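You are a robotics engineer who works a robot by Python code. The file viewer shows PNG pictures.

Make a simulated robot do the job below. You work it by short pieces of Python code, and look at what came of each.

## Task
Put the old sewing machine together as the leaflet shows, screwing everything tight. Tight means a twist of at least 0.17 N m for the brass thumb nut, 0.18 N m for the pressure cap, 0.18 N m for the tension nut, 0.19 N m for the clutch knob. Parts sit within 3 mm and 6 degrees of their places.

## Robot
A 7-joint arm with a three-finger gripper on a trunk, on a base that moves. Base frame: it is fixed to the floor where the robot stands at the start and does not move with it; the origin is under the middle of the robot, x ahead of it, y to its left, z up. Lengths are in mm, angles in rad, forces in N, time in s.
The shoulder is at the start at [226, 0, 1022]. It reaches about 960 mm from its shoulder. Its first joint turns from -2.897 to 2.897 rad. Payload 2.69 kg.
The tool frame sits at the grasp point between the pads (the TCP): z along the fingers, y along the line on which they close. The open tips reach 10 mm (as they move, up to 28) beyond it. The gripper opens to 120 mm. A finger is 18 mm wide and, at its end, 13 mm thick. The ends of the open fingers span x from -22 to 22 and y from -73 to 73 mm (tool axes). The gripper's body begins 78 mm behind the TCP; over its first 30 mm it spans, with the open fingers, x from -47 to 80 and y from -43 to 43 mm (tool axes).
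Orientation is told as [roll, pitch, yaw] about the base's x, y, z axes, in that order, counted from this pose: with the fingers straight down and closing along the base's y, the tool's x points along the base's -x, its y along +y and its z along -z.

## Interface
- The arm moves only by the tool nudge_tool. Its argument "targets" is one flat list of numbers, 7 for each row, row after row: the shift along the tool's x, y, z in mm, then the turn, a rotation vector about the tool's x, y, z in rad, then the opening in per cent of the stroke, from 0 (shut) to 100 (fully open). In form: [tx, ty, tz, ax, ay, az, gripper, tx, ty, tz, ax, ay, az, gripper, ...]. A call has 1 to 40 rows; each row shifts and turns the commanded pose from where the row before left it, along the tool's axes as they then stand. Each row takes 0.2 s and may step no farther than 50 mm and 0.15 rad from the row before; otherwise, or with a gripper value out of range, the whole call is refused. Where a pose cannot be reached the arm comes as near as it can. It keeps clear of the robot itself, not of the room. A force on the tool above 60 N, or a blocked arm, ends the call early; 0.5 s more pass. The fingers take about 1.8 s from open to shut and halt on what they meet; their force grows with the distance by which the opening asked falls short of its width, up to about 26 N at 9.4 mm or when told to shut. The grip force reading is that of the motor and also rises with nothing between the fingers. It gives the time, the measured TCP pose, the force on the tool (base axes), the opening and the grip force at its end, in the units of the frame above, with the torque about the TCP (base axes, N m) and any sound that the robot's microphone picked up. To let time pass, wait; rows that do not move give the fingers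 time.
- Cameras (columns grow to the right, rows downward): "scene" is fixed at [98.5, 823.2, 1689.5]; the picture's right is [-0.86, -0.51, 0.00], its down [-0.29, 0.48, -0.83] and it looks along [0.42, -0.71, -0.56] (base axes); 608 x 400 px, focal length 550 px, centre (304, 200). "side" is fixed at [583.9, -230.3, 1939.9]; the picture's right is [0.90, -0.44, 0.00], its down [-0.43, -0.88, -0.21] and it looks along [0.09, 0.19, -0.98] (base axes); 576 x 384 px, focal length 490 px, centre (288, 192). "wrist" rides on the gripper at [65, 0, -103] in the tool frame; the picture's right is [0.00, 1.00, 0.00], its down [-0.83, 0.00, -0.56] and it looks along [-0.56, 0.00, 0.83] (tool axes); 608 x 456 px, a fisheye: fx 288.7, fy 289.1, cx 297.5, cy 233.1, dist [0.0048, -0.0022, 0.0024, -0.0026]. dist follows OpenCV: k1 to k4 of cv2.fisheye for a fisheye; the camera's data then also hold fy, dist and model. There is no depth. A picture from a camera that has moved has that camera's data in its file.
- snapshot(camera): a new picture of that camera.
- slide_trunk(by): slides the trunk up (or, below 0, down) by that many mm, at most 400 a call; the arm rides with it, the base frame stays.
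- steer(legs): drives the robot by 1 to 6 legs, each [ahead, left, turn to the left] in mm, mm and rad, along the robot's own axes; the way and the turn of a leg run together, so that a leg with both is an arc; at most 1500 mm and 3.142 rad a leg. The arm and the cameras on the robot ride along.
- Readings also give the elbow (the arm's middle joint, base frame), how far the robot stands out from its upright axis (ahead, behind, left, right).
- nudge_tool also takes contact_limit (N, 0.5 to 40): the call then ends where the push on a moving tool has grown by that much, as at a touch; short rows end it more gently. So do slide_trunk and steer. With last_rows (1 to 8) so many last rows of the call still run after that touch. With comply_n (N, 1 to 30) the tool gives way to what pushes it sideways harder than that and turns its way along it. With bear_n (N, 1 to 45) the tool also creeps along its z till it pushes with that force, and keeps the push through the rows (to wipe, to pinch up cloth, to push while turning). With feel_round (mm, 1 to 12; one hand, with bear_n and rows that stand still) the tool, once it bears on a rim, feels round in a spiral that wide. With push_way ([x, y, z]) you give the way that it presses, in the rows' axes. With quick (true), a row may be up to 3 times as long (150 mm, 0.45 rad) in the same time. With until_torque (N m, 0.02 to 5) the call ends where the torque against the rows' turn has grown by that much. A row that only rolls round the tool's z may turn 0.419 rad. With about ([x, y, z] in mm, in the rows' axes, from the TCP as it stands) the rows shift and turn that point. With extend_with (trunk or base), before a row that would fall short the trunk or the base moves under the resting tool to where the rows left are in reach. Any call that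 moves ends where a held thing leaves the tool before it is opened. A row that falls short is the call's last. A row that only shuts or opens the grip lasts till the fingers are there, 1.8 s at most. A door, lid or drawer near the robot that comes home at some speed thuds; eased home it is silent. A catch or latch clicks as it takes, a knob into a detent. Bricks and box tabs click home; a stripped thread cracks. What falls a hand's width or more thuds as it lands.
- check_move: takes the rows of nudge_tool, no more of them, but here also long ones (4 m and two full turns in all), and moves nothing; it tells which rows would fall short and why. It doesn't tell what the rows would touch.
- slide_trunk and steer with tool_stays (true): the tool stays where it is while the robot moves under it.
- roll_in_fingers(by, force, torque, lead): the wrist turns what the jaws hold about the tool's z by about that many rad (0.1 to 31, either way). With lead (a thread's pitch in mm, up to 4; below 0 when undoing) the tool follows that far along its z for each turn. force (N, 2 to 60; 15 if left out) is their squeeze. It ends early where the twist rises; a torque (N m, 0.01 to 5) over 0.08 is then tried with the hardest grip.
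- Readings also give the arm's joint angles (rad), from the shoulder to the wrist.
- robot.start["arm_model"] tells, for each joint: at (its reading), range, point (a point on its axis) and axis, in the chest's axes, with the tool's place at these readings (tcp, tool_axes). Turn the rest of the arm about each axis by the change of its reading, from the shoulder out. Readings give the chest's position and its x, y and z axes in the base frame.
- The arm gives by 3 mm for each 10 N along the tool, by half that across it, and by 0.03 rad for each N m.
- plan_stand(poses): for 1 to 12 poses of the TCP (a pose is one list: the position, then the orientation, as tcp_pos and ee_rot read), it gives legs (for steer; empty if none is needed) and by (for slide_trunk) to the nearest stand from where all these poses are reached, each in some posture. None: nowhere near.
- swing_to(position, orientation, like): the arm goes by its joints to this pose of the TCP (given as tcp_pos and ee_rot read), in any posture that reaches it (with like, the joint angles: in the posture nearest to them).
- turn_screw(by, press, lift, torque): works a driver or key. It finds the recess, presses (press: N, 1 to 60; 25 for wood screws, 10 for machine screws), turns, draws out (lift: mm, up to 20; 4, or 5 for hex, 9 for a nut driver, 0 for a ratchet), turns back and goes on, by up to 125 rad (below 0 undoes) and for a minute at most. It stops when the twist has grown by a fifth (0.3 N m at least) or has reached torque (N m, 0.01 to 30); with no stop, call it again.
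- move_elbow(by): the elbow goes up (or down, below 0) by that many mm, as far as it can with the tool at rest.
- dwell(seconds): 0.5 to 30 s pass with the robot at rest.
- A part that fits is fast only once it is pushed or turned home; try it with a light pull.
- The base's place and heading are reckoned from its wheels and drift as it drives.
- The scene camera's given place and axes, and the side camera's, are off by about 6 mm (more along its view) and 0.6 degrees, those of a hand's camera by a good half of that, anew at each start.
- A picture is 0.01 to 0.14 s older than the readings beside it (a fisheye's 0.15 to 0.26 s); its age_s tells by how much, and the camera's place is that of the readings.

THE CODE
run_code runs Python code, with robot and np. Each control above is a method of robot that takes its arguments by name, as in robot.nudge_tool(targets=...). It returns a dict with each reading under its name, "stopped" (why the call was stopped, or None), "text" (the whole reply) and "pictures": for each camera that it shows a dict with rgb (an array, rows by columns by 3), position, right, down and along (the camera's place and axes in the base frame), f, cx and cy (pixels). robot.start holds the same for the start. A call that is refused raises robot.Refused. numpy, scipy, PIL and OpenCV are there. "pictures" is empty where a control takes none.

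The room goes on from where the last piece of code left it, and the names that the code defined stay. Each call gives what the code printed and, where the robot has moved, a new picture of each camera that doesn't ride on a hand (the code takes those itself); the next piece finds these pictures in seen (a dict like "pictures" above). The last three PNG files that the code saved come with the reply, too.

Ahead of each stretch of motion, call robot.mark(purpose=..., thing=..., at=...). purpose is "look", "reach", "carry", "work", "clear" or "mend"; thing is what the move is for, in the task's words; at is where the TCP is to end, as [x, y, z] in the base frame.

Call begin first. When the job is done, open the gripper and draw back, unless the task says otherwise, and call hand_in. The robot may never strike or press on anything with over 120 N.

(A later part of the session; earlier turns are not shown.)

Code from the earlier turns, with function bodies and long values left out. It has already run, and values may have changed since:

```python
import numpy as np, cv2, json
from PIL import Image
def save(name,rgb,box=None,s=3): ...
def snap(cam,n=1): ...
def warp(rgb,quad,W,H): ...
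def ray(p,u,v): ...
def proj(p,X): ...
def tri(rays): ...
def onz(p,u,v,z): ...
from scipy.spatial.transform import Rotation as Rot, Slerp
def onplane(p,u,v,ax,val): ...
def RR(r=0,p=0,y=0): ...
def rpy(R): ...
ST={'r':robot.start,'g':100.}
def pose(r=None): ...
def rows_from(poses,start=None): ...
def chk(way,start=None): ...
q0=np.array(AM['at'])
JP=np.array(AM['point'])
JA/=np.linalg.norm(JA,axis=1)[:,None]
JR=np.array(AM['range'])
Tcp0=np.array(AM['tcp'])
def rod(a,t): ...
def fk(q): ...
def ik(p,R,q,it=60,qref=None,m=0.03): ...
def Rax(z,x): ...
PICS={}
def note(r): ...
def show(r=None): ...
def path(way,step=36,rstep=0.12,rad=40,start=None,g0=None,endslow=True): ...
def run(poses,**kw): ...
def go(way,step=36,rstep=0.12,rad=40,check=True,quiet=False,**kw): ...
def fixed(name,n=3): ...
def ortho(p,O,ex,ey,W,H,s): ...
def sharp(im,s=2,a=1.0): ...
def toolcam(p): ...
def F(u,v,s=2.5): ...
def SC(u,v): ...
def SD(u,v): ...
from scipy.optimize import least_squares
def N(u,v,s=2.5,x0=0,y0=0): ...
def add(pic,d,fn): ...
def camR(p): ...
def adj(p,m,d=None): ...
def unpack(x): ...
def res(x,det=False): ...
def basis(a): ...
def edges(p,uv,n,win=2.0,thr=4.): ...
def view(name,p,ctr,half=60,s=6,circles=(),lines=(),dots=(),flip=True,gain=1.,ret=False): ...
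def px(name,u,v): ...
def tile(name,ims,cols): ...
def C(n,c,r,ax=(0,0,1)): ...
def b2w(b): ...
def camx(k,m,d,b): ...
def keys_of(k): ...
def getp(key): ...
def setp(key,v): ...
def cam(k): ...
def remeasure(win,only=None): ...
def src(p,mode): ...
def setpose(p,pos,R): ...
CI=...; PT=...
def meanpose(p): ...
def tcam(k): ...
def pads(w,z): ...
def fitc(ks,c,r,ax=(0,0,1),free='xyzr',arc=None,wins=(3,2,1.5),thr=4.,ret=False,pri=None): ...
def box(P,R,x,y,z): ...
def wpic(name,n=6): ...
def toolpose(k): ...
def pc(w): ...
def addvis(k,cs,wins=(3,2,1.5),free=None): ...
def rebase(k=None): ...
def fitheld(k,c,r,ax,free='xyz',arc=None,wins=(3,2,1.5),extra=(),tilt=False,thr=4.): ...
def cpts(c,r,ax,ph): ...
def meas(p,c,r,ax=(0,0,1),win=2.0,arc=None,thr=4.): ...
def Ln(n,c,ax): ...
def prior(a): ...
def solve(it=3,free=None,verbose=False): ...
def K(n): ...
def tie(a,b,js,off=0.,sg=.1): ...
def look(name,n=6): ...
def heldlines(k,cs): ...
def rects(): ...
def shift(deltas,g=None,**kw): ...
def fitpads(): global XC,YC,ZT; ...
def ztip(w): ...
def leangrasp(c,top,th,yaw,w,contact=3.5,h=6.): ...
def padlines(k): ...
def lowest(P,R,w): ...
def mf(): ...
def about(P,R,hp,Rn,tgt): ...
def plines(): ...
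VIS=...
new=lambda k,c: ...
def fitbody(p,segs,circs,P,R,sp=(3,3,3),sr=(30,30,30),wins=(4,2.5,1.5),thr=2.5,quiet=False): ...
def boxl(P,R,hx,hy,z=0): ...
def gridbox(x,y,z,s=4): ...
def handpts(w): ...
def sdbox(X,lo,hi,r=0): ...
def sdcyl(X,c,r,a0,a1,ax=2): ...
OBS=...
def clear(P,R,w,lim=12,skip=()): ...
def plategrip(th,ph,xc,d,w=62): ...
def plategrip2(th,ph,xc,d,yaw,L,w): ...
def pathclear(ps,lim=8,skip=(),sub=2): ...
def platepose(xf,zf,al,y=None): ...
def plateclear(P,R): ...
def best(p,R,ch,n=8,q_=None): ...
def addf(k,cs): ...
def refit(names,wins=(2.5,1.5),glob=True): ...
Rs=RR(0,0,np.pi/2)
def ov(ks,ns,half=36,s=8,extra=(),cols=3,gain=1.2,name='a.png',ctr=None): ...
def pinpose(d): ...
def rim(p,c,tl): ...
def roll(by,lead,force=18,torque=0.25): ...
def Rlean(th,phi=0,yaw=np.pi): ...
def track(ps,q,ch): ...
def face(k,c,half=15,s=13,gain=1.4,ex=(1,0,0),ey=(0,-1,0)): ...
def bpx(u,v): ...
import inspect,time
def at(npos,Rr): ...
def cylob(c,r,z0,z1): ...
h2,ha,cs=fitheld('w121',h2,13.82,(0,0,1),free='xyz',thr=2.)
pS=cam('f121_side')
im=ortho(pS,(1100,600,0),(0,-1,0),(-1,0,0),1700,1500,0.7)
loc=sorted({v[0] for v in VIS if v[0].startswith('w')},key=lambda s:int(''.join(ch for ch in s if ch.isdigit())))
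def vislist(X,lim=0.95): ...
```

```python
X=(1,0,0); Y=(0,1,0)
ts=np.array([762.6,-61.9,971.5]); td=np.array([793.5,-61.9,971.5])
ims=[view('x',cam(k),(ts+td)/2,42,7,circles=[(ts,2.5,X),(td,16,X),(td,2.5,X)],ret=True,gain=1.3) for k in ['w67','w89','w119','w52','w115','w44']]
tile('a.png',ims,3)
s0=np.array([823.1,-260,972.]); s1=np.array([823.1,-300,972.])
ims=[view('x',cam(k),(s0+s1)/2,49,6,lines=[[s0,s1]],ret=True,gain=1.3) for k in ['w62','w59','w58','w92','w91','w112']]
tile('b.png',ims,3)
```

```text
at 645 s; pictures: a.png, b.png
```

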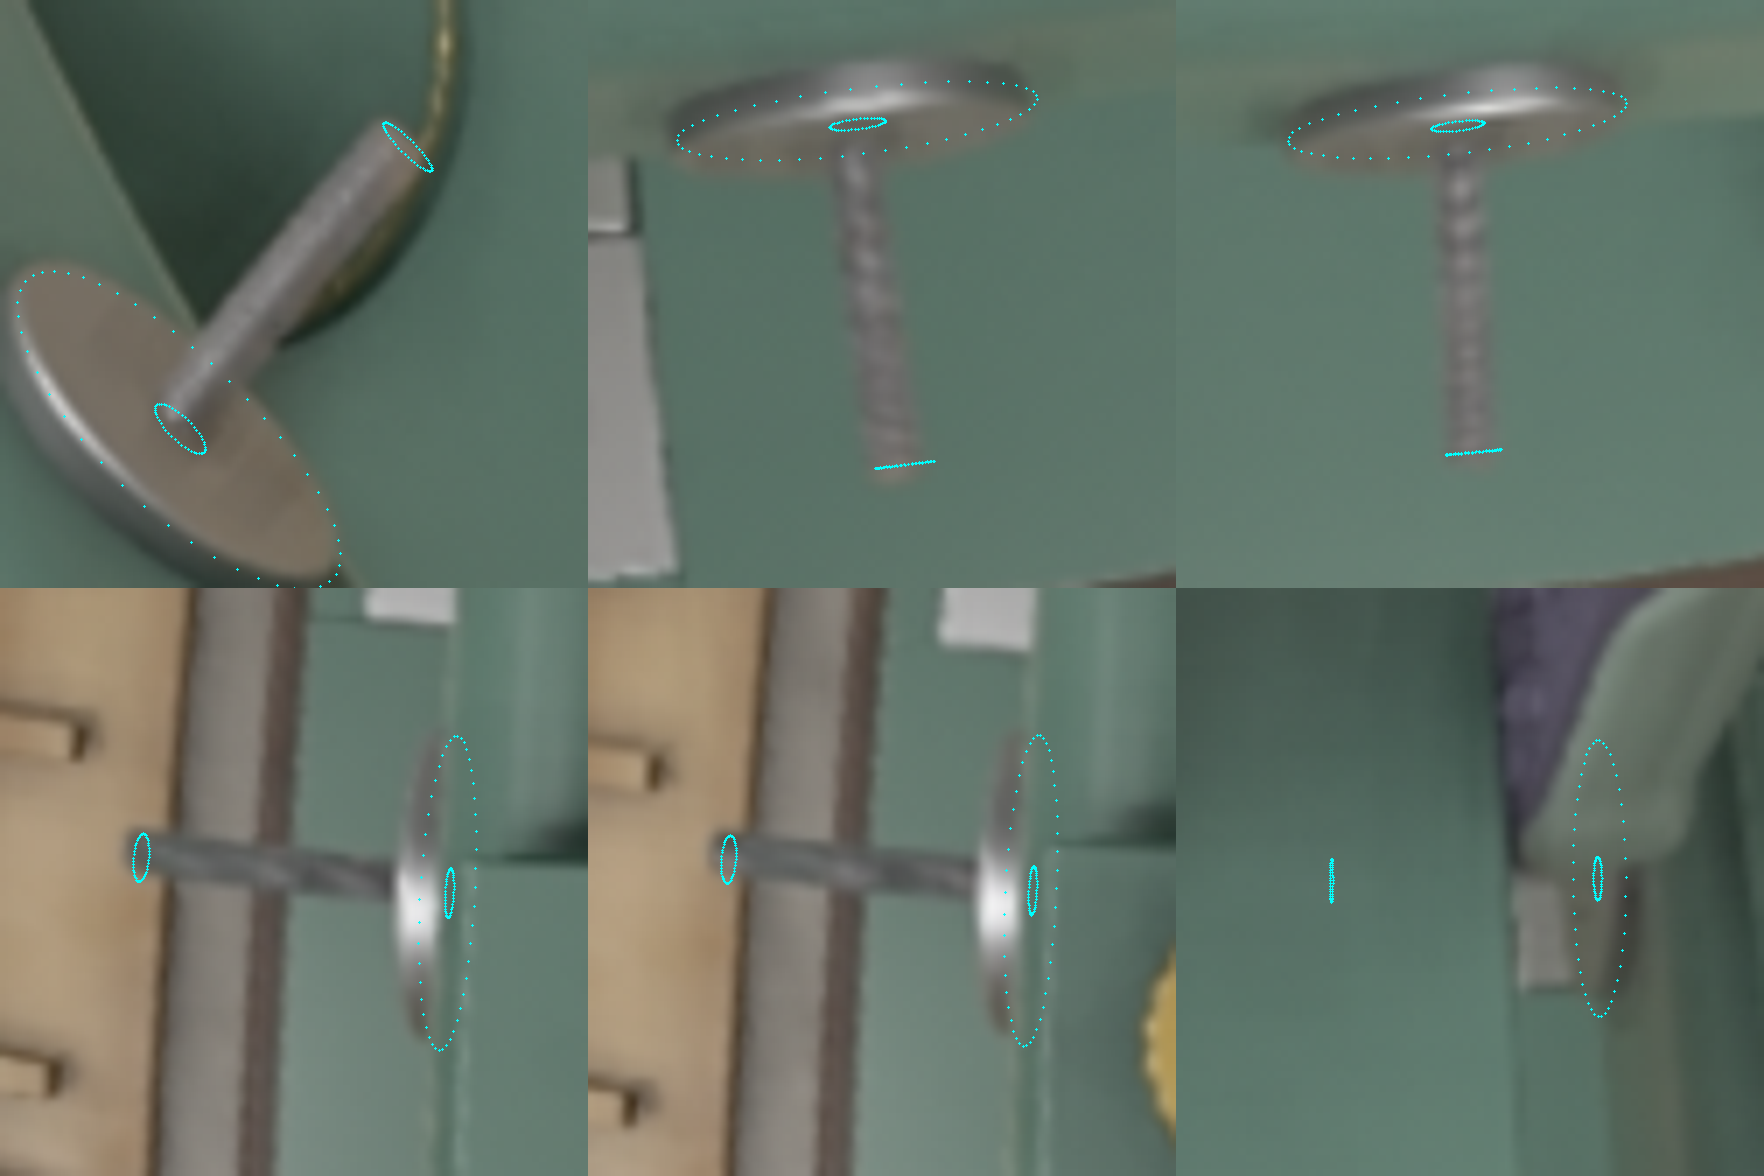

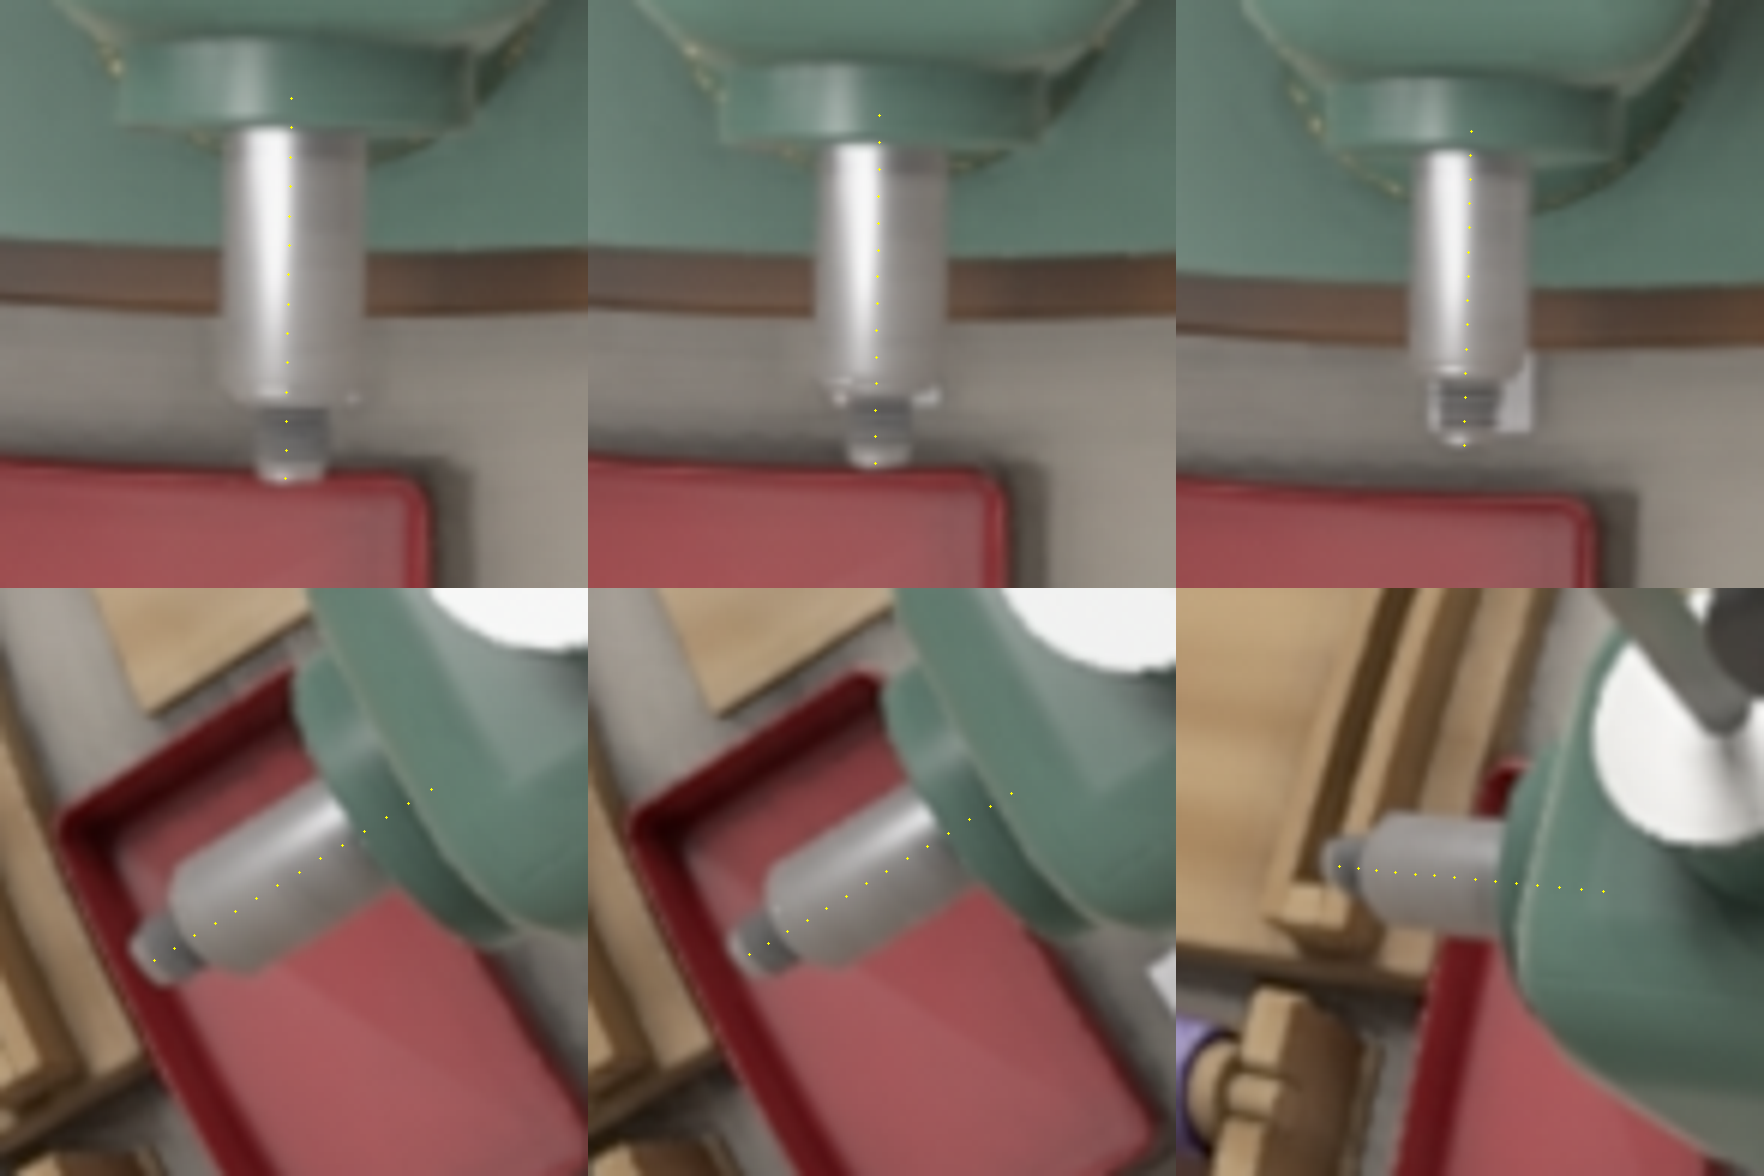

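```python
def silh(p,c,ax,r,ts):
    ax=np.array(ax,float); c=np.array(c,float); v=p['position']-c; v=v-ax*(v@ax); D=np.linalg.norm(v); v/=D; n=np.cross(ax,v)
    out=[]
    for s in (1,-1):
        o=r*(v*r/D+s*n*np.sqrt(1-(r/D)**2)); out.append(c+o+np.array(ts)[:,None]*ax)
    return out
def cylmeas(p,c,ax,r,t0,t1,win=2,thr=2.5,sides=(0,1)):
    ax=np.array(ax,float); L=np.linalg.norm(proj(p,c+ax*t0)-proj(p,c+ax*t1)); ts=np.linspace(t0,t1,int(np.clip(L/2,4,30))); out=[]
    for i,S in enumerate(silh(p,c,ax,r,ts)):
        if i not in sides: continue
        uv=proj(p,S); tg=proj(p,S+ax*.05)-uv; tg/=np.linalg.norm(tg,axis=1)[:,None]; n=np.c_[tg[:,1],-tg[:,0]]
        e,ok,gm=edges(p,uv,n,win,thr); out.append((i,ts[ok],e[ok],n[ok]))
    return out
def cylres(p,c,ax,r,ms): return np.concatenate([((proj(p,silh(p,c,ax,r,ts)[i])-e)*n).sum(1) if len(ts) else np.zeros(0) for i,ts,e,n in ms])
def fitcyl(ks,c,ax,r,t0,t1,wins=(2.5,1.5,1.2),freer=True):
    c=np.array(c,float); u,v=basis(np.array(ax,float)); ps=[cam(k) if isinstance(k,str) else k for k in ks]
    for win in wins:
        M=[cylmeas(p,c,ax,r,t0,t1,win) for p in ps]
        f=lambda z:np.concatenate([cylres(p,c+z[0]*u+z[1]*v,ax,r+z[2]*freer,m) for p,m in zip(ps,M)]+[z*.02])
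        s=least_squares(f,np.zeros(3),loss='cauchy',f_scale=.35); c=c+s.x[0]*u+s.x[1]*v; r+=s.x[2]*freer
    print('cyl',c,'r %.2f'%r,[(k if isinstance(k,str) else '',[round(float(np.median(cylres(p,c,ax,r,[mm]))),2) if len(mm[1]) else None for mm in m]) for k,p,m in zip(ks,ps,M)])
    return c,r
tsx,tr=fitcyl(['w67','w68','w89','w119','w52','w53','w54','w51','w115','w116','w118','w121','w120'],(762,-62.2,972.0),X,2.3,2,22)
shx,sr=fitcyl(['w62','w61','w60','w59','w58','w92','w93','w91','w112'],(823.4,-270,974.0),Y,7,-16,-3)
td,tdr=fitc(['w67','w68','w89','w119'],(792,tsx[1],tsx[2]),16,X,free='xr',arc=(180,70))
ts=np.array([761,tsx[1],tsx[2]])
ims=[view('x',cam(k),(ts+td)/2,42,7,circles=[(ts,tr,X),(td,tdr,X),(td,tr,X)],ret=True,gain=1.3) for k in ['w67','w89','w119','w52','w121','w120']]
tile('a.png',ims,3)
sh=lambda y:np.array([shx[0],y,shx[2]])
ims=[view('x',cam(k),sh(-280),49,6,circles=[(sh(-263),18,Y),(sh(-263),sr,Y),(sh(-290),sr,Y),(sh(-300),3.5,Y)],ret=True,gain=1.3) for k in ['w62','w59','w58','w92','w91','w112']]
tile('b.png',ims,3)
```

```text
cyl [762.   -61.04 973.56] r 2.36 [('w67', [0.11, -0.19]), ('w68', [0.29, -0.05]), ('w89', [0.16, 0.28]), ('w119', [-0.42, -0.12]), ('w52', [-0.0, 0.15]), ('w53', [0.27, 0.54]), ('w54', [-0.28, 0.2]), ('w51', [0.2, 0.42]), ('w115', [0.08, 0.1]), ('w116', [-0.09, -0.02]), ('w118', [-0.23, -0.03]), ('w121', [-0.36, -0.25]), ('w120', [-0.46, -0.35])]
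cyl [ 823.59 -270.    974.29] r 6.95 [('w62', [0.04, 0.12]), ('w61', [0.25, 0.25]), ('w60', [-0.24, -0.26]), ('w59', [0.03, -0.18]), ('w58', [-0.55, -0.27]), ('w92', [-0.05, -0.04]), ('w93', [-0.06, -0.11]), ('w91', [-0.01, 0.02]), ('w112', [0.5, 0.07])]
  circle [791.13 -61.04 973.56] r 14.05 n 71 mad 0.17
at 645 s; pictures: a.png, b.png
```

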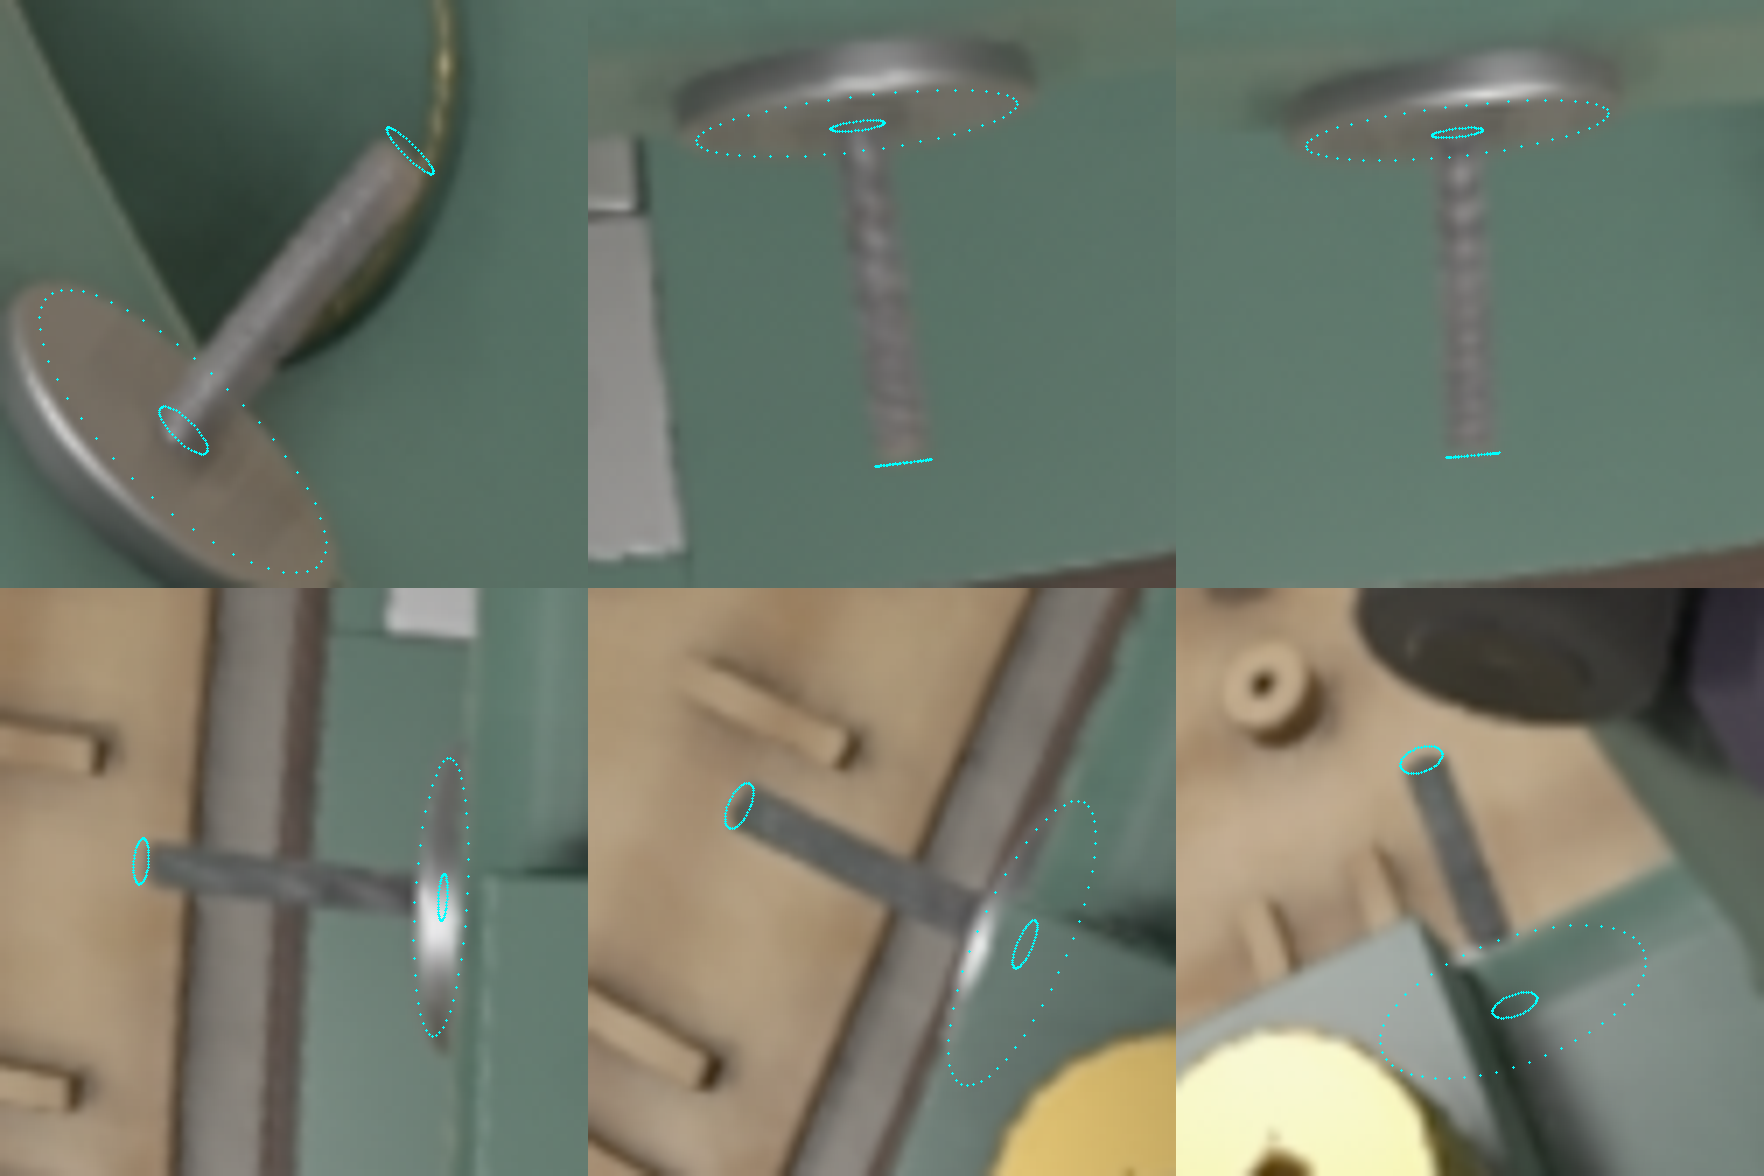

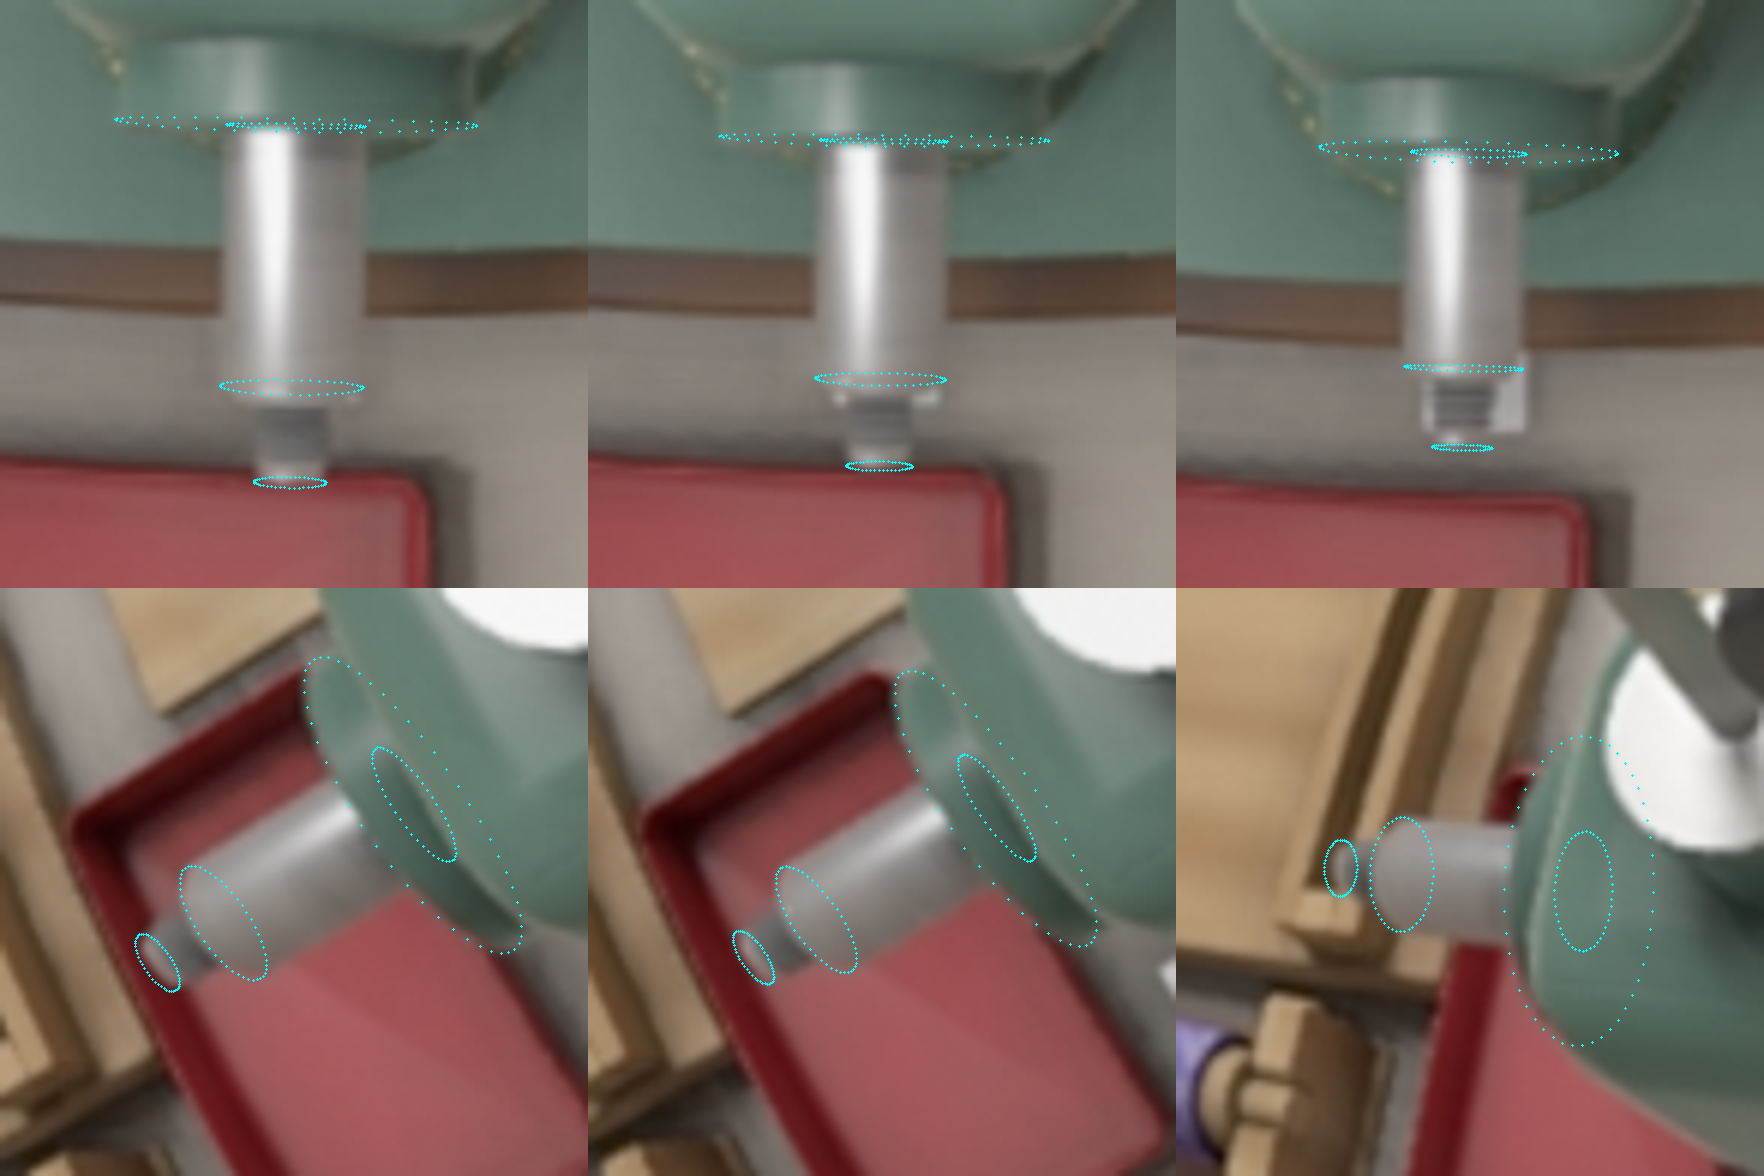

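```python
print(JP,JA,q0,Tcp0)
TS=np.array([761.2,-61.04,973.8]); SH=np.array([823.5,-300.,974.2])
def Rz_(z,x):
    z=np.array(z,float); x=np.array(x,float); x=x-z*(x@z); x/=np.linalg.norm(x); return np.c_[x,np.cross(z,x),z]
def Rh(z,roll=0):  # level tool; roll 0: camera on top
    return Rz_(z,(0,0,1))@Rot.from_rotvec([0,0,roll]).as_matrix()
def sols(p,R,ch,n=40,seed=0):
    rg=np.random.default_rng(seed); out=[]
    for i in range(n):
        q,e=ik(np.array(p,float)-ch,R,rg.uniform(JR[:,0]*.8,JR[:,1]*.8),50)
        if e<1e-3:
            _,_,ps,_=fk(q); out.append((np.min(np.minimum(q-JR[:,0],JR[:,1]-q)[:6]),q,ps[3]+ch))
    return sorted(out,key=lambda a:-a[0])
t0=time.time()
ch=np.array([125.5+60,-400,1024.7])
for nm,p,R in [('wheel',SH+[0,-30,0],Rh((0,1,0))),('tens',TS+[-30,0,0],Rh((1,0,0))),('pin',(823,-224,1118),Rs),('felt',(537.5,-18,803),Rs)]:
    S=sols(p,R,ch); print(nm,len(S))
    for m,q,e in S[:8]: print('   %.2f'%m,q,e)
print(time.time()-t0)
```

```text
[[ 100.     0.   100. ]
 [ 100.     0.     0. ]
 [ 189.   -60.1   11.5]
 [ 377.7 -225.2   54.8]
 [ 311.5 -308.6  111.3]
 [ 124.5 -429.6  212.9]
 [ 124.5 -429.7  142.9]] [[ 0.    0.   -1.  ]
 [-0.56 -0.83  0.  ]
 [ 0.82 -0.56  0.11]
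 [-0.19 -0.44 -0.88]
 [-0.76 -0.49  0.41]
 [ 0.54 -0.84  0.  ]
 [-0.   -0.   -1.  ]] [0.59 1.68 1.08 1.89 1.3  2.   0.58] [ 124.4 -429.7  -22.5]
wheel 24
   0.61 [ 0.86  0.9  -0.87  1.54  2.23 -1.39  2.09] [ 499.01 -608.17  819.95]
   0.61 [ 0.86  0.9  -0.86  1.54  2.22 -1.4   2.1 ] [ 499.53 -605.93  818.24]
   0.53 [ 0.76  0.83 -0.7   1.54  2.11 -1.48  2.15] [ 505.96 -579.86  801.34]
   0.46 [ 0.68  0.78 -0.56  1.54  2.03 -1.55  2.19] [ 511.45 -558.91  791.17]
   0.45 [ 0.67  0.78 -0.54  1.54 -1.12  1.56 -0.95] [ 512.44 -555.06  789.55]
   0.41 [ 0.61  0.76 -0.45  1.54 -1.17  1.6  -0.93] [ 516.01 -541.99  784.82]
   0.39 [ 0.58  0.75 -0.41  1.54 -1.19  1.62 -0.92] [ 517.9  -535.22  782.74]
   0.35 [ 0.52  0.73 -0.31  1.54 -1.24  1.66 -0.9 ] [ 521.8  -521.47  779.24]
tens 23
   0.41 [-2.09  1.59  1.73  2.16  1.15 -0.16  0.49] [ 137.9   -69.78 1025.91]
   0.41 [-2.1   1.53  1.69  2.16  0.94 -0.1   0.73] [ 135.53  -71.43 1005.12]
   0.41 [-2.1   1.52  1.69  2.16  0.88 -0.09  0.8 ] [ 135.21  -71.84 1001.11]
   0.41 [-2.07  0.96  1.37  2.16 -1.31 -0.48 -2.97] [ 172.44 -121.65  823.27]
   0.41 [-2.11  1.29  1.56  2.16 -1.16 -0.16  2.97] [138.29 -85.35 923.92]
   0.41 [-2.11  1.29  1.56  2.16 -1.16 -0.16  2.97] [138.24 -85.26 924.26]
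   0.41 [-2.11  1.29  1.57  2.16 -1.16 -0.16  2.97] [138.16 -85.14 924.78]
   0.41 [-2.11  1.29  1.56  2.16 -1.16 -0.16  2.97] [138.28 -85.34 923.95]
pin 18
   0.06 [ 0.31  2.1  -1.42  1.08 -1.15  1.94  2.46] [ 589.23 -460.81 1211.5 ]
   0.06 [ 0.31  2.1  -1.42  1.08 -1.15  1.93  2.46] [ 589.09 -460.83 1211.72]
   0.05 [-0.94  2.07  1.37  1.08  1.19  1.96  1.3 ] [ 497.96 -168.92 1204.42]
   0.04 [-0.95  2.13  1.46  1.08  1.11  1.91  1.33] [ 491.28 -173.9  1218.  ]
   0.04 [ 0.31  2.13 -1.46  1.08 -1.11  1.91  2.45] [ 585.08 -460.57 1218.15]
   0.04 [-0.95  2.13  1.46  1.08  1.11  1.91  1.33] [ 491.04 -174.13 1218.53]
   0.03 [-0.95  2.13  1.46  1.08  1.1   1.91  1.33] [ 490.8  -174.34 1219.03]
   0.03 [ 0.3   2.06 -1.35  1.08  1.93 -1.98 -0.66] [ 595.94 -460.28 1200.3 ]
felt 16
   0.40 [-0.01  1.76 -1.66  1.97  1.71 -1.41  0.39] [ 639.11 -361.26 1090.3 ]
   0.38 [-1.96  1.79  1.68  1.97  1.41  1.39  1.59] [ 183.22  -60.84 1097.78]
   0.34 [-1.97  1.51  1.5   1.97  1.6   1.66  1.58] [ 179.05  -54.8  1006.37]
   0.18 [-1.92  1.98  1.83  1.97  1.26  1.19  1.64] [ 201.98  -75.47 1160.84]
   0.11 [-1.93  1.28  1.33  1.97 -1.38 -1.9  -1.54] [195.64 -62.93 929.09]
   0.08 [-0.08  2.08 -1.91  1.97 -1.18  1.1  -2.85] [ 601.27 -339.95 1190.6 ]
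   0.06 [-1.88  2.1   1.93  1.97  1.16  1.08  1.69] [ 219.45  -88.25 1195.81]
   0.06 [-0.1   2.11 -1.93  1.97  1.99 -1.07  0.28] [ 596.63 -337.11 1198.14]
2.1239993572235107
at 645 s; pictures: none, as the robot has not moved
```

```python
from scipy.optimize import minimize
def bestm(p,R,ch,qs):
    """largest joint margin on the branch of qs"""
    q,e=ik(np.array(p,float)-ch,R,qs,80,m=0.0)
    if e>1e-3: return None
    mg=lambda q:np.min(np.minimum(q-JR[:,0],JR[:,1]-q)[[0,1,2,3,4,5]])
    for st in (0.15,0.05,0.015):
        for _ in range(12):
            P,Q,ps,ax=fk(q); J=np.vstack([np.cross(ax,P-ps).T/300,ax.T]); n=np.linalg.svd(J)[2][-1]; c=[]
            for s in (1,-1):
                q2,e=ik(np.array(p,float)-ch,R,q+s*st*n,20,m=0.0)
                if e<1e-3: c.append((mg(q2),q2))
            c=[a for a in c if a[0]>mg(q)+1e-4]
            if not c: break
            q=max(c,key=lambda a:a[0])[1]
    return mg(q),q,fk(q)[2][3]+ch
for bx in (0,40,80,120):
    for by in (-560,-600,-640,-680,-720):
        ch=np.array([125.5+bx,by,1034.]); o=[]
        for p in (SH+[0,-38,0],SH+[0,5,0]):
            b=bestm(p,Rh((0,1,0)),ch,[-.8,2.0,2.2,1.4,-0.5,1.9,0]); o.append(None if b is None else (round(b[0],2),b[1].round(2).tolist()))
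        print(bx,by,'clutch d %.0f'%np.linalg.norm(np.array([596,-21,1035])-ch-[100,0,0]),o)
```

```text
0 -560 clutch d 654 [(np.float64(1.0), [0.66, 1.17, -1.21, 1.38, -0.63, 1.01, -1.28]), (np.float64(1.04), [0.57, 1.12, -1.15, 1.37, -0.74, 0.97, -1.23])]
0 -600 clutch d 687 [(np.float64(1.03), [0.58, 1.13, -1.15, 1.37, -0.73, 0.97, -1.23]), (np.float64(1.07), [0.48, 1.1, -1.1, 1.36, -0.82, 0.94, -1.19])]
0 -640 clutch d 721 [(np.float64(1.06), [0.49, 1.1, -1.1, 1.36, -0.82, 0.94, -1.19]), (np.float64(1.09), [0.38, 1.08, -1.04, 1.33, -0.91, 0.92, -1.16])]
0 -680 clutch d 756 [(np.float64(1.09), [0.39, 1.08, -1.04, 1.33, -0.9, 0.92, -1.16]), (np.float64(1.11), [0.27, 1.06, -0.96, 1.28, -1.0, 0.9, -1.13])]
0 -720 clutch d 791 [(np.float64(1.1), [0.28, 1.06, -0.97, 1.29, -0.98, 0.9, -1.13]), (np.float64(1.11), [0.16, 1.05, -0.89, 1.22, -1.08, 0.89, -1.11])]
40 -560 clutch d 632 [(np.float64(1.0), [0.72, 1.04, -1.15, 1.56, -0.81, 1.0, -1.14]), (np.float64(1.01), [0.61, 0.98, -1.05, 1.56, -0.96, 0.99, -1.06])]
40 -600 clutch d 667 [(np.float64(1.01), [0.61, 0.98, -1.05, 1.56, -0.96, 1.0, -1.06]), (np.float64(1.02), [0.5, 0.95, -0.99, 1.54, -1.05, 0.96, -1.02])]
40 -640 clutch d 702 [(np.float64(1.02), [0.51, 0.95, -1.0, 1.54, -1.04, 0.97, -1.03]), (np.float64(1.05), [0.41, 0.95, -0.96, 1.52, -1.11, 0.92, -1.0])]
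40 -680 clutch d 737 [(np.float64(1.05), [0.4, 0.93, -0.94, 1.52, -1.13, 0.94, -0.99]), (np.float64(1.09), [0.32, 0.97, -0.96, 1.47, -1.13, 0.87, -1.0])]
40 -720 clutch d 773 [(np.float64(1.09), [0.32, 0.95, -0.94, 1.48, -1.15, 0.89, -0.99]), (np.float64(1.15), [0.24, 0.99, -0.96, 1.42, -1.14, 0.82, -1.0])]
80 -560 clutch d 612 [(np.float64(0.84), [0.7, 0.83, -0.95, 1.73, -1.1, 1.11, -0.94]), (np.float64(0.84), [0.51, 0.74, -0.78, 1.72, -1.27, 1.15, -0.87])]
80 -600 clutch d 648 [(np.float64(0.84), [0.56, 0.77, -0.85, 1.73, -1.22, 1.12, -0.89]), (np.float64(0.86), [0.4, 0.73, -0.73, 1.71, -1.35, 1.12, -0.85])]
80 -640 clutch d 684 [(np.float64(0.85), [0.4, 0.73, -0.73, 1.71, -1.34, 1.13, -0.85]), (np.float64(0.88), [0.26, 0.72, -0.65, 1.68, -1.43, 1.11, -0.83])]
80 -680 clutch d 720 [(np.float64(0.88), [0.27, 0.72, -0.65, 1.68, -1.43, 1.11, -0.83]), (np.float64(0.92), [0.17, 0.73, -0.63, 1.64, -1.48, 1.06, -0.83])]
80 -720 clutch d 757 [(np.float64(0.92), [0.17, 0.73, -0.62, 1.65, -1.49, 1.07, -0.82]), (np.float64(0.98), [0.07, 0.76, -0.61, 1.59, -1.53, 1.02, -0.82])]
120 -560 clutch d 594 [(np.float64(0.69), [0.59, 0.62, -0.72, 1.88, -1.31, 1.27, -0.8]), (np.float64(0.69), [0.41, 0.58, -0.59, 1.88, -1.43, 1.27, -0.77])]
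120 -600 clutch d 631 [(np.float64(0.69), [0.39, 0.57, -0.56, 1.88, -1.44, 1.3, -0.77]), (np.float64(0.7), [0.24, 0.57, -0.48, 1.86, -1.53, 1.27, -0.75])]
120 -640 clutch d 668 [(np.float64(0.7), [0.25, 0.57, -0.49, 1.86, -1.52, 1.27, -0.75]), (np.float64(0.73), [0.07, 0.56, -0.38, 1.83, -1.62, 1.26, -0.75])]
120 -680 clutch d 705 [(np.float64(0.73), [0.07, 0.56, -0.37, 1.84, -1.61, 1.26, -0.75]), (np.float64(0.77), [-0.07, 0.57, -0.3, 1.79, -1.69, 1.23, -0.75])]
120 -720 clutch d 743 [(np.float64(0.77), [-0.02, 0.58, -0.36, 1.8, -1.67, 1.21, -0.74]), (np.float64(0.82), [-0.12, 0.61, -0.34, 1.74, -1.72, 1.15, -0.75])]
at 645 s; pictures: none, as the robot has not moved
```

```python
def ikfree(p,R,q,it=40):
    q=np.array(q,float)
    for k in range(it):
        P,Q,ps,ax=fk(q); e=np.r_[(p-P)/300,Rot.from_matrix(R@Q.T).as_rotvec()]
        if np.linalg.norm(e)<1e-4: break
        J=np.vstack([np.cross(ax,P-ps).T/300,ax.T]); dq=J.T@np.linalg.solve(J@J.T+1e-4*np.eye(6),e); n=np.abs(dq).max()
        q=q+dq*min(1,.3/n)
    return q,np.linalg.norm(e)
wrap=lambda a:(a+np.pi)%(2*np.pi)-np.pi
def selfm(p,R,ch,qs=(-.8,1.7,1.5,1.5,1.5,1.5,0),st=0.08,N=260):
    p=np.array(p,float)-ch; q,e=ikfree(p,R,qs,80)
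    if e>1e-3: return []
    if wrap(q[3])<0: return []
    out=[]; n0=None
    for i in range(N):
        P,Q,ps,ax=fk(q); J=np.vstack([np.cross(ax,P-ps).T/300,ax.T]); n=np.linalg.svd(J)[2][-1]
        if n0 is not None and n@n0<0: n=-n
        n0=n; w=wrap(q)
        if w[1]<0: w=wrap(w+[np.pi,-2*w[1],np.pi,0,0,0,0])
        S=JP[1]; W=P-Q[:,2]*235.4; u=(W-S)/np.linalg.norm(W-S); L=np.cross([0,0,1],u); L/=np.linalg.norm(L); U=np.cross(u,L); E=ps[3]-S
        psi=np.degrees(np.arctan2(E@U,E@L))
        m=np.minimum(w-JR[:,0],JR[:,1]-w)[[0,1,2,3,5]].min()
        out.append((psi,m,w,ps[3]+ch))
        q,e=ikfree(p,R,q+st*n,10)
    return out
def leftbest(p,R,ch,lo=-25,hi=90):
    S=[s for s in selfm(p,R,ch) if lo<s[0]<hi]
    return max(S,key=lambda s:s[1]) if S else None
for bx in (0,60,120):
    for by in (-560,-620,-680,-740):
        ch=np.array([125.5+bx,by,1034.]); o=[]
        for p in (SH+[0,-38,0],SH+[0,5,0]):
            b=leftbest(p,Rh((0,1,0)),ch); o.append(None if b is None else (round(float(b[0])),round(float(b[1]),2),b[2].round(2).tolist()))
        print(bx,by,'clutch d %.0f'%np.linalg.norm(np.array([596,-21,1035])-ch-[100,0,0]),o)
```

```text
0 -560 clutch d 654 [(56, 0.05, [-0.39, 2.03, 2.47, 1.38, 2.04, 1.95, -2.27]), (55, 0.1, [-0.47, 2.03, 2.45, 1.37, 2.1, 1.9, -2.25])]
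0 -620 clutch d 704 [(54, 0.12, [-0.5, 2.02, 2.44, 1.37, 2.13, 1.89, -2.24]), (51, 0.16, [-0.59, 1.99, 2.4, 1.34, 2.22, 1.85, -2.19])]
0 -680 clutch d 756 [(50, 0.17, [-0.62, 1.97, 2.37, 1.33, 2.26, 1.83, -2.17]), (48, 0.22, [-0.69, 1.94, 2.34, 1.28, 2.34, 1.78, -2.13])]
0 -740 clutch d 809 [(46, 0.24, [-0.73, 1.92, 2.31, 1.26, 2.39, 1.76, -2.1]), (41, 0.3, [-0.79, 1.86, 2.24, 1.19, 2.5, 1.71, -2.03])]
60 -560 clutch d 622 [(58, 0.02, [-0.46, 2.14, 2.46, 1.65, 1.96, 1.99, -2.43]), (54, 0.03, [-0.58, 2.11, 2.4, 1.64, 2.07, 1.97, -2.38])]
60 -620 clutch d 675 [(54, 0.05, [-0.61, 2.11, 2.39, 1.64, 2.1, 1.96, -2.37]), (52, 0.08, [-0.7, 2.08, 2.36, 1.62, 2.2, 1.92, -2.32])]
60 -680 clutch d 728 [(50, 0.1, [-0.74, 2.06, 2.34, 1.6, 2.24, 1.9, -2.29]), (46, 0.14, [-0.84, 2.01, 2.27, 1.56, 2.36, 1.87, -2.22])]
60 -740 clutch d 783 [(47, 0.15, [-0.86, 2.01, 2.29, 1.54, 2.37, 1.83, -2.21]), (43, 0.21, [-0.93, 1.96, 2.23, 1.47, 2.48, 1.78, -2.14])]
120 -560 clutch d 594 [(56, -0.05, [-0.57, 2.2, 2.38, 1.88, 1.93, 2.06, -2.55]), (55, -0.03, [-0.66, 2.2, 2.37, 1.88, 2.01, 2.01, -2.51])]
120 -620 clutch d 649 [(53, -0.02, [-0.73, 2.17, 2.32, 1.87, 2.09, 2.02, -2.48]), (51, 0.02, [-0.83, 2.14, 2.3, 1.85, 2.19, 1.98, -2.42])]
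120 -680 clutch d 705 [(50, 0.03, [-0.87, 2.13, 2.29, 1.84, 2.23, 1.96, -2.4]), (47, 0.08, [-0.97, 2.08, 2.24, 1.79, 2.35, 1.92, -2.32])]
120 -740 clutch d 761 [(45, 0.1, [-1.01, 2.06, 2.22, 1.77, 2.4, 1.91, -2.28]), (42, 0.15, [-1.08, 2.01, 2.18, 1.71, 2.5, 1.85, -2.21])]
at 645 s; pictures: none, as the robot has not moved
```

```python
POS={'felt':((537.5,-18,803),Rs),'clutch':((596,-21,797),Rs),'tspr':((542.7,-181,797),Rs),'wheelp':((593.6,-318,810),Rs),'pin':((823,-224,1116),Rs),'pinlo':((823,-224,1046),Rs),
 't0':(TS+[-36,0,0],Rh((1,0,0))),'t1':(TS+[3,0,0],Rh((1,0,0))),'w0':(SH+[0,-55,0],Rh((0,1,0))),'w1':(SH+[0,-5,0],Rh((0,1,0)))}
def both(p,R,ch):
    S=selfm(p,R,ch,st=.1,N=200)
    if not S: return None,None
    L=[s for s in S if -20<s[0]<90]; Rr=[s for s in S if s[0]>90 or s[0]<-160]
    f=lambda A:(round(float(max(a[1] for a in A)),2) if A else None)
    return f(L),f(Rr)
t0=time.time()
for bx,by in [(20,-250),(20,-330),(60,-250),(60,-330),(60,-410),(100,-330),(100,-410)]:
    ch=np.array([125.5+bx,by,1034.])
    print(bx,by,{k:both(*v,ch) for k,v in POS.items()})
print(time.time()-t0)
```

```text
20 -250 {'felt': (0.31, 0.31), 'clutch': (0.46, 0.46), 'tspr': (0.1, 0.1), 'wheelp': (0.25, 0.25), 'pin': (0.08, 0.07), 'pinlo': (0.18, 0.18), 't0': (0.13, 0.13), 't1': (0.23, 0.23), 'w0': (-0.19, 0.38), 'w1': (-0.15, 0.53)}
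20 -330 {'felt': (0.49, 0.49), 'clutch': (0.5, 0.5), 'tspr': (0.18, 0.18), 'wheelp': (0.23, 0.23), 'pin': (0.08, 0.08), 'pinlo': (0.17, 0.18), 't0': (0.3, 0.11), 't1': (0.38, 0.22), 'w0': (-0.13, 0.61), 'w1': (-0.09, 0.73)}
60 -250 {'felt': (0.22, 0.21), 'clutch': (0.35, 0.35), 'tspr': (-0.02, -0.02), 'wheelp': (0.13, 0.13), 'pin': (0.09, 0.08), 'pinlo': (0.17, 0.18), 't0': (0.04, 0.04), 't1': (0.13, 0.13), 'w0': (-0.2, 0.46), 'w1': (-0.15, 0.6)}
60 -330 {'felt': (0.4, 0.4), 'clutch': (0.51, 0.51), 'tspr': (0.08, 0.08), 'wheelp': (0.11, 0.11), 'pin': (0.07, 0.07), 'pinlo': (0.17, 0.18), 't0': (0.22, 0.03), 't1': (0.3, 0.11), 'w0': (-0.14, 0.68), 'w1': (-0.09, 0.79)}
60 -410 {'felt': (0.48, 0.5), 'clutch': (0.5, 0.5), 'tspr': (0.22, 0.22), 'wheelp': (0.15, 0.15), 'pin': (0.07, 0.07), 'pinlo': (0.17, 0.18), 't0': (0.43, 0.05), 't1': (0.5, 0.12), 'w0': (-0.07, 0.84), 'w1': (-0.04, 0.9)}
100 -330 {'felt': (0.33, 0.33), 'clutch': (0.44, 0.44), 'tspr': (-0.03, -0.03), 'wheelp': (-0.01, -0.01), 'pin': (0.09, 0.08), 'pinlo': (0.18, 0.19), 't0': (0.15, -0.04), 't1': (0.22, 0.03), 'w0': (-0.12, 0.72), 'w1': (-0.11, 0.83)}
100 -410 {'felt': (0.49, 0.51), 'clutch': (0.5, 0.51), 'tspr': (0.13, 0.13), 'wheelp': (0.03, 0.03), 'pin': (0.08, 0.09), 'pinlo': (0.19, 0.18), 't0': (0.37, 0.0), 't1': (0.43, 0.05), 'w0': (-0.08, 0.88), 'w1': (-0.06, 0.82)}
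14.08665657043457
at 645 s; pictures: none, as the robot has not moved
```

```python
for n in ['felt','disc1','disc2','tspr','tnut']: print(n,vislist(CI[n]['c'])[:9])
def vv(k,n,h=36,s=8,g=1.2,z=-4): return view('x',cam(k),CI[n]['c']+[0,0,z],h,s,ret=True,gain=g)
tile('a.png',[vv('w114','felt',48,6),vv('w105','felt'),vv('w107','felt'),vv('w105','disc1'),vv('w105','disc2'),vv('w103','disc1')],3)
tile('b.png',[vv('w105','tspr',g=1.8),vv('w107','tspr',g=1.8),vv('w99','tspr',g=1.8),vv('w55','tspr',g=1.8),vv('w55','tnut',g=1.8),vv('w99','tnut',g=1.8)],3)
p=cam('w120')
for nm,uv in [('legA',(338,495)),('stool1',(57,584)),('stool2',(78,502)),('drawers',(352,455)),('pedal',(718,268)),('leg2',(875,272))]: print(nm,onz(p,*F(*uv),0))
p=cam('w112')
for nm,uv in [('legA',(672,372)),('stool',(291,332)),('stool',(113,305)),('drawers',(700,345)),('drawers',(850,345)),('leg2',(1235,388))]: print(nm,onz(p,*F(*uv),0))
```

```text
felt [(101, 'w20', [-0.02, -0.34, 0.94]), (101, 'w21', [-0.02, -0.34, 0.94]), (104, 'w19', [-0.02, -0.36, 0.93]), (138, 'w114', [0.46, -0.09, 0.89]), (160, 'w75', [-0.21, 0.65, 0.73]), (164, 'w113', [0.39, -0.09, 0.92]), (165, 'w74', [-0.2, 0.63, 0.75]), (183, 'w72', [0.26, 0.57, 0.78]), (183, 'w73', [0.26, 0.57, 0.78])]
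disc1 [(157, 'w50', [0.35, -0.33, 0.88]), (158, 'w49', [0.36, -0.33, 0.88]), (174, 'w42', [0.71, -0.04, 0.7]), (175, 'w57', [0.32, -0.6, 0.74]), (177, 'w105', [0.59, -0.32, 0.74]), (177, 'w56', [0.32, -0.6, 0.74]), (178, 'w48', [0.31, -0.3, 0.9]), (185, 'w55', [0.3, -0.57, 0.77]), (186, 'w107', [0.66, -0.36, 0.66])]
disc2 [(148, 'w49', [0.36, -0.01, 0.93]), (148, 'w50', [0.35, -0.01, 0.94]), (151, 'w57', [0.36, -0.37, 0.86]), (152, 'w56', [0.36, -0.37, 0.86]), (161, 'w55', [0.33, -0.35, 0.88]), (167, 'w105', [0.62, -0.04, 0.79]), (169, 'w48', [0.31, -0.02, 0.95]), (173, 'w107', [0.7, -0.11, 0.71]), (188, 'w106', [0.69, -0.09, 0.72])]
tspr [(143, 'w57', [0.4, -0.05, 0.92]), (144, 'w56', [0.4, -0.06, 0.92]), (154, 'w55', [0.36, -0.05, 0.93]), (175, 'w105', [0.61, 0.23, 0.76]), (193, 'w106', [0.68, 0.16, 0.71]), (250, 'w1', [0.02, -0.45, 0.89]), (263, 'w102', [0.86, 0.19, 0.48]), (263, 'w103', [0.86, 0.19, 0.48]), (268, 'w100', [0.54, 0.34, 0.77])]
tnut [(145, 'w57', [0.39, 0.2, 0.9]), (146, 'w56', [0.39, 0.2, 0.9]), (156, 'w55', [0.36, 0.19, 0.92]), (235, 'w1', [0.02, -0.32, 0.95]), (272, 'w102', [0.83, 0.32, 0.46]), (272, 'w103', [0.83, 0.32, 0.46]), (277, 'w104', [0.82, 0.31, 0.49]), (282, 'w100', [0.51, 0.46, 0.73]), (287, 'w101', [0.78, 0.29, 0.56])]
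legA [-439.89 -433.26    0.  ]
stool1 [ -729.9  -1444.04     0.  ]
stool2 [-1040.49 -1391.67     0.  ]
drawers [-550.22 -377.66    0.  ]
pedal [-681.77  710.58    0.  ]
leg2 [-445.87 1080.25    0.  ]
legA [-434.76 -427.26    0.  ]
stool [ -782.34 -1753.28     0.  ]
stool [-1334.88 -3295.34     0.  ]
drawers [-536.54 -366.8     0.  ]
drawers [-532.62    8.68    0.  ]
leg2 [-454.18 1096.35    0.  ]
at 645 s; pictures: a.png, b.png
```

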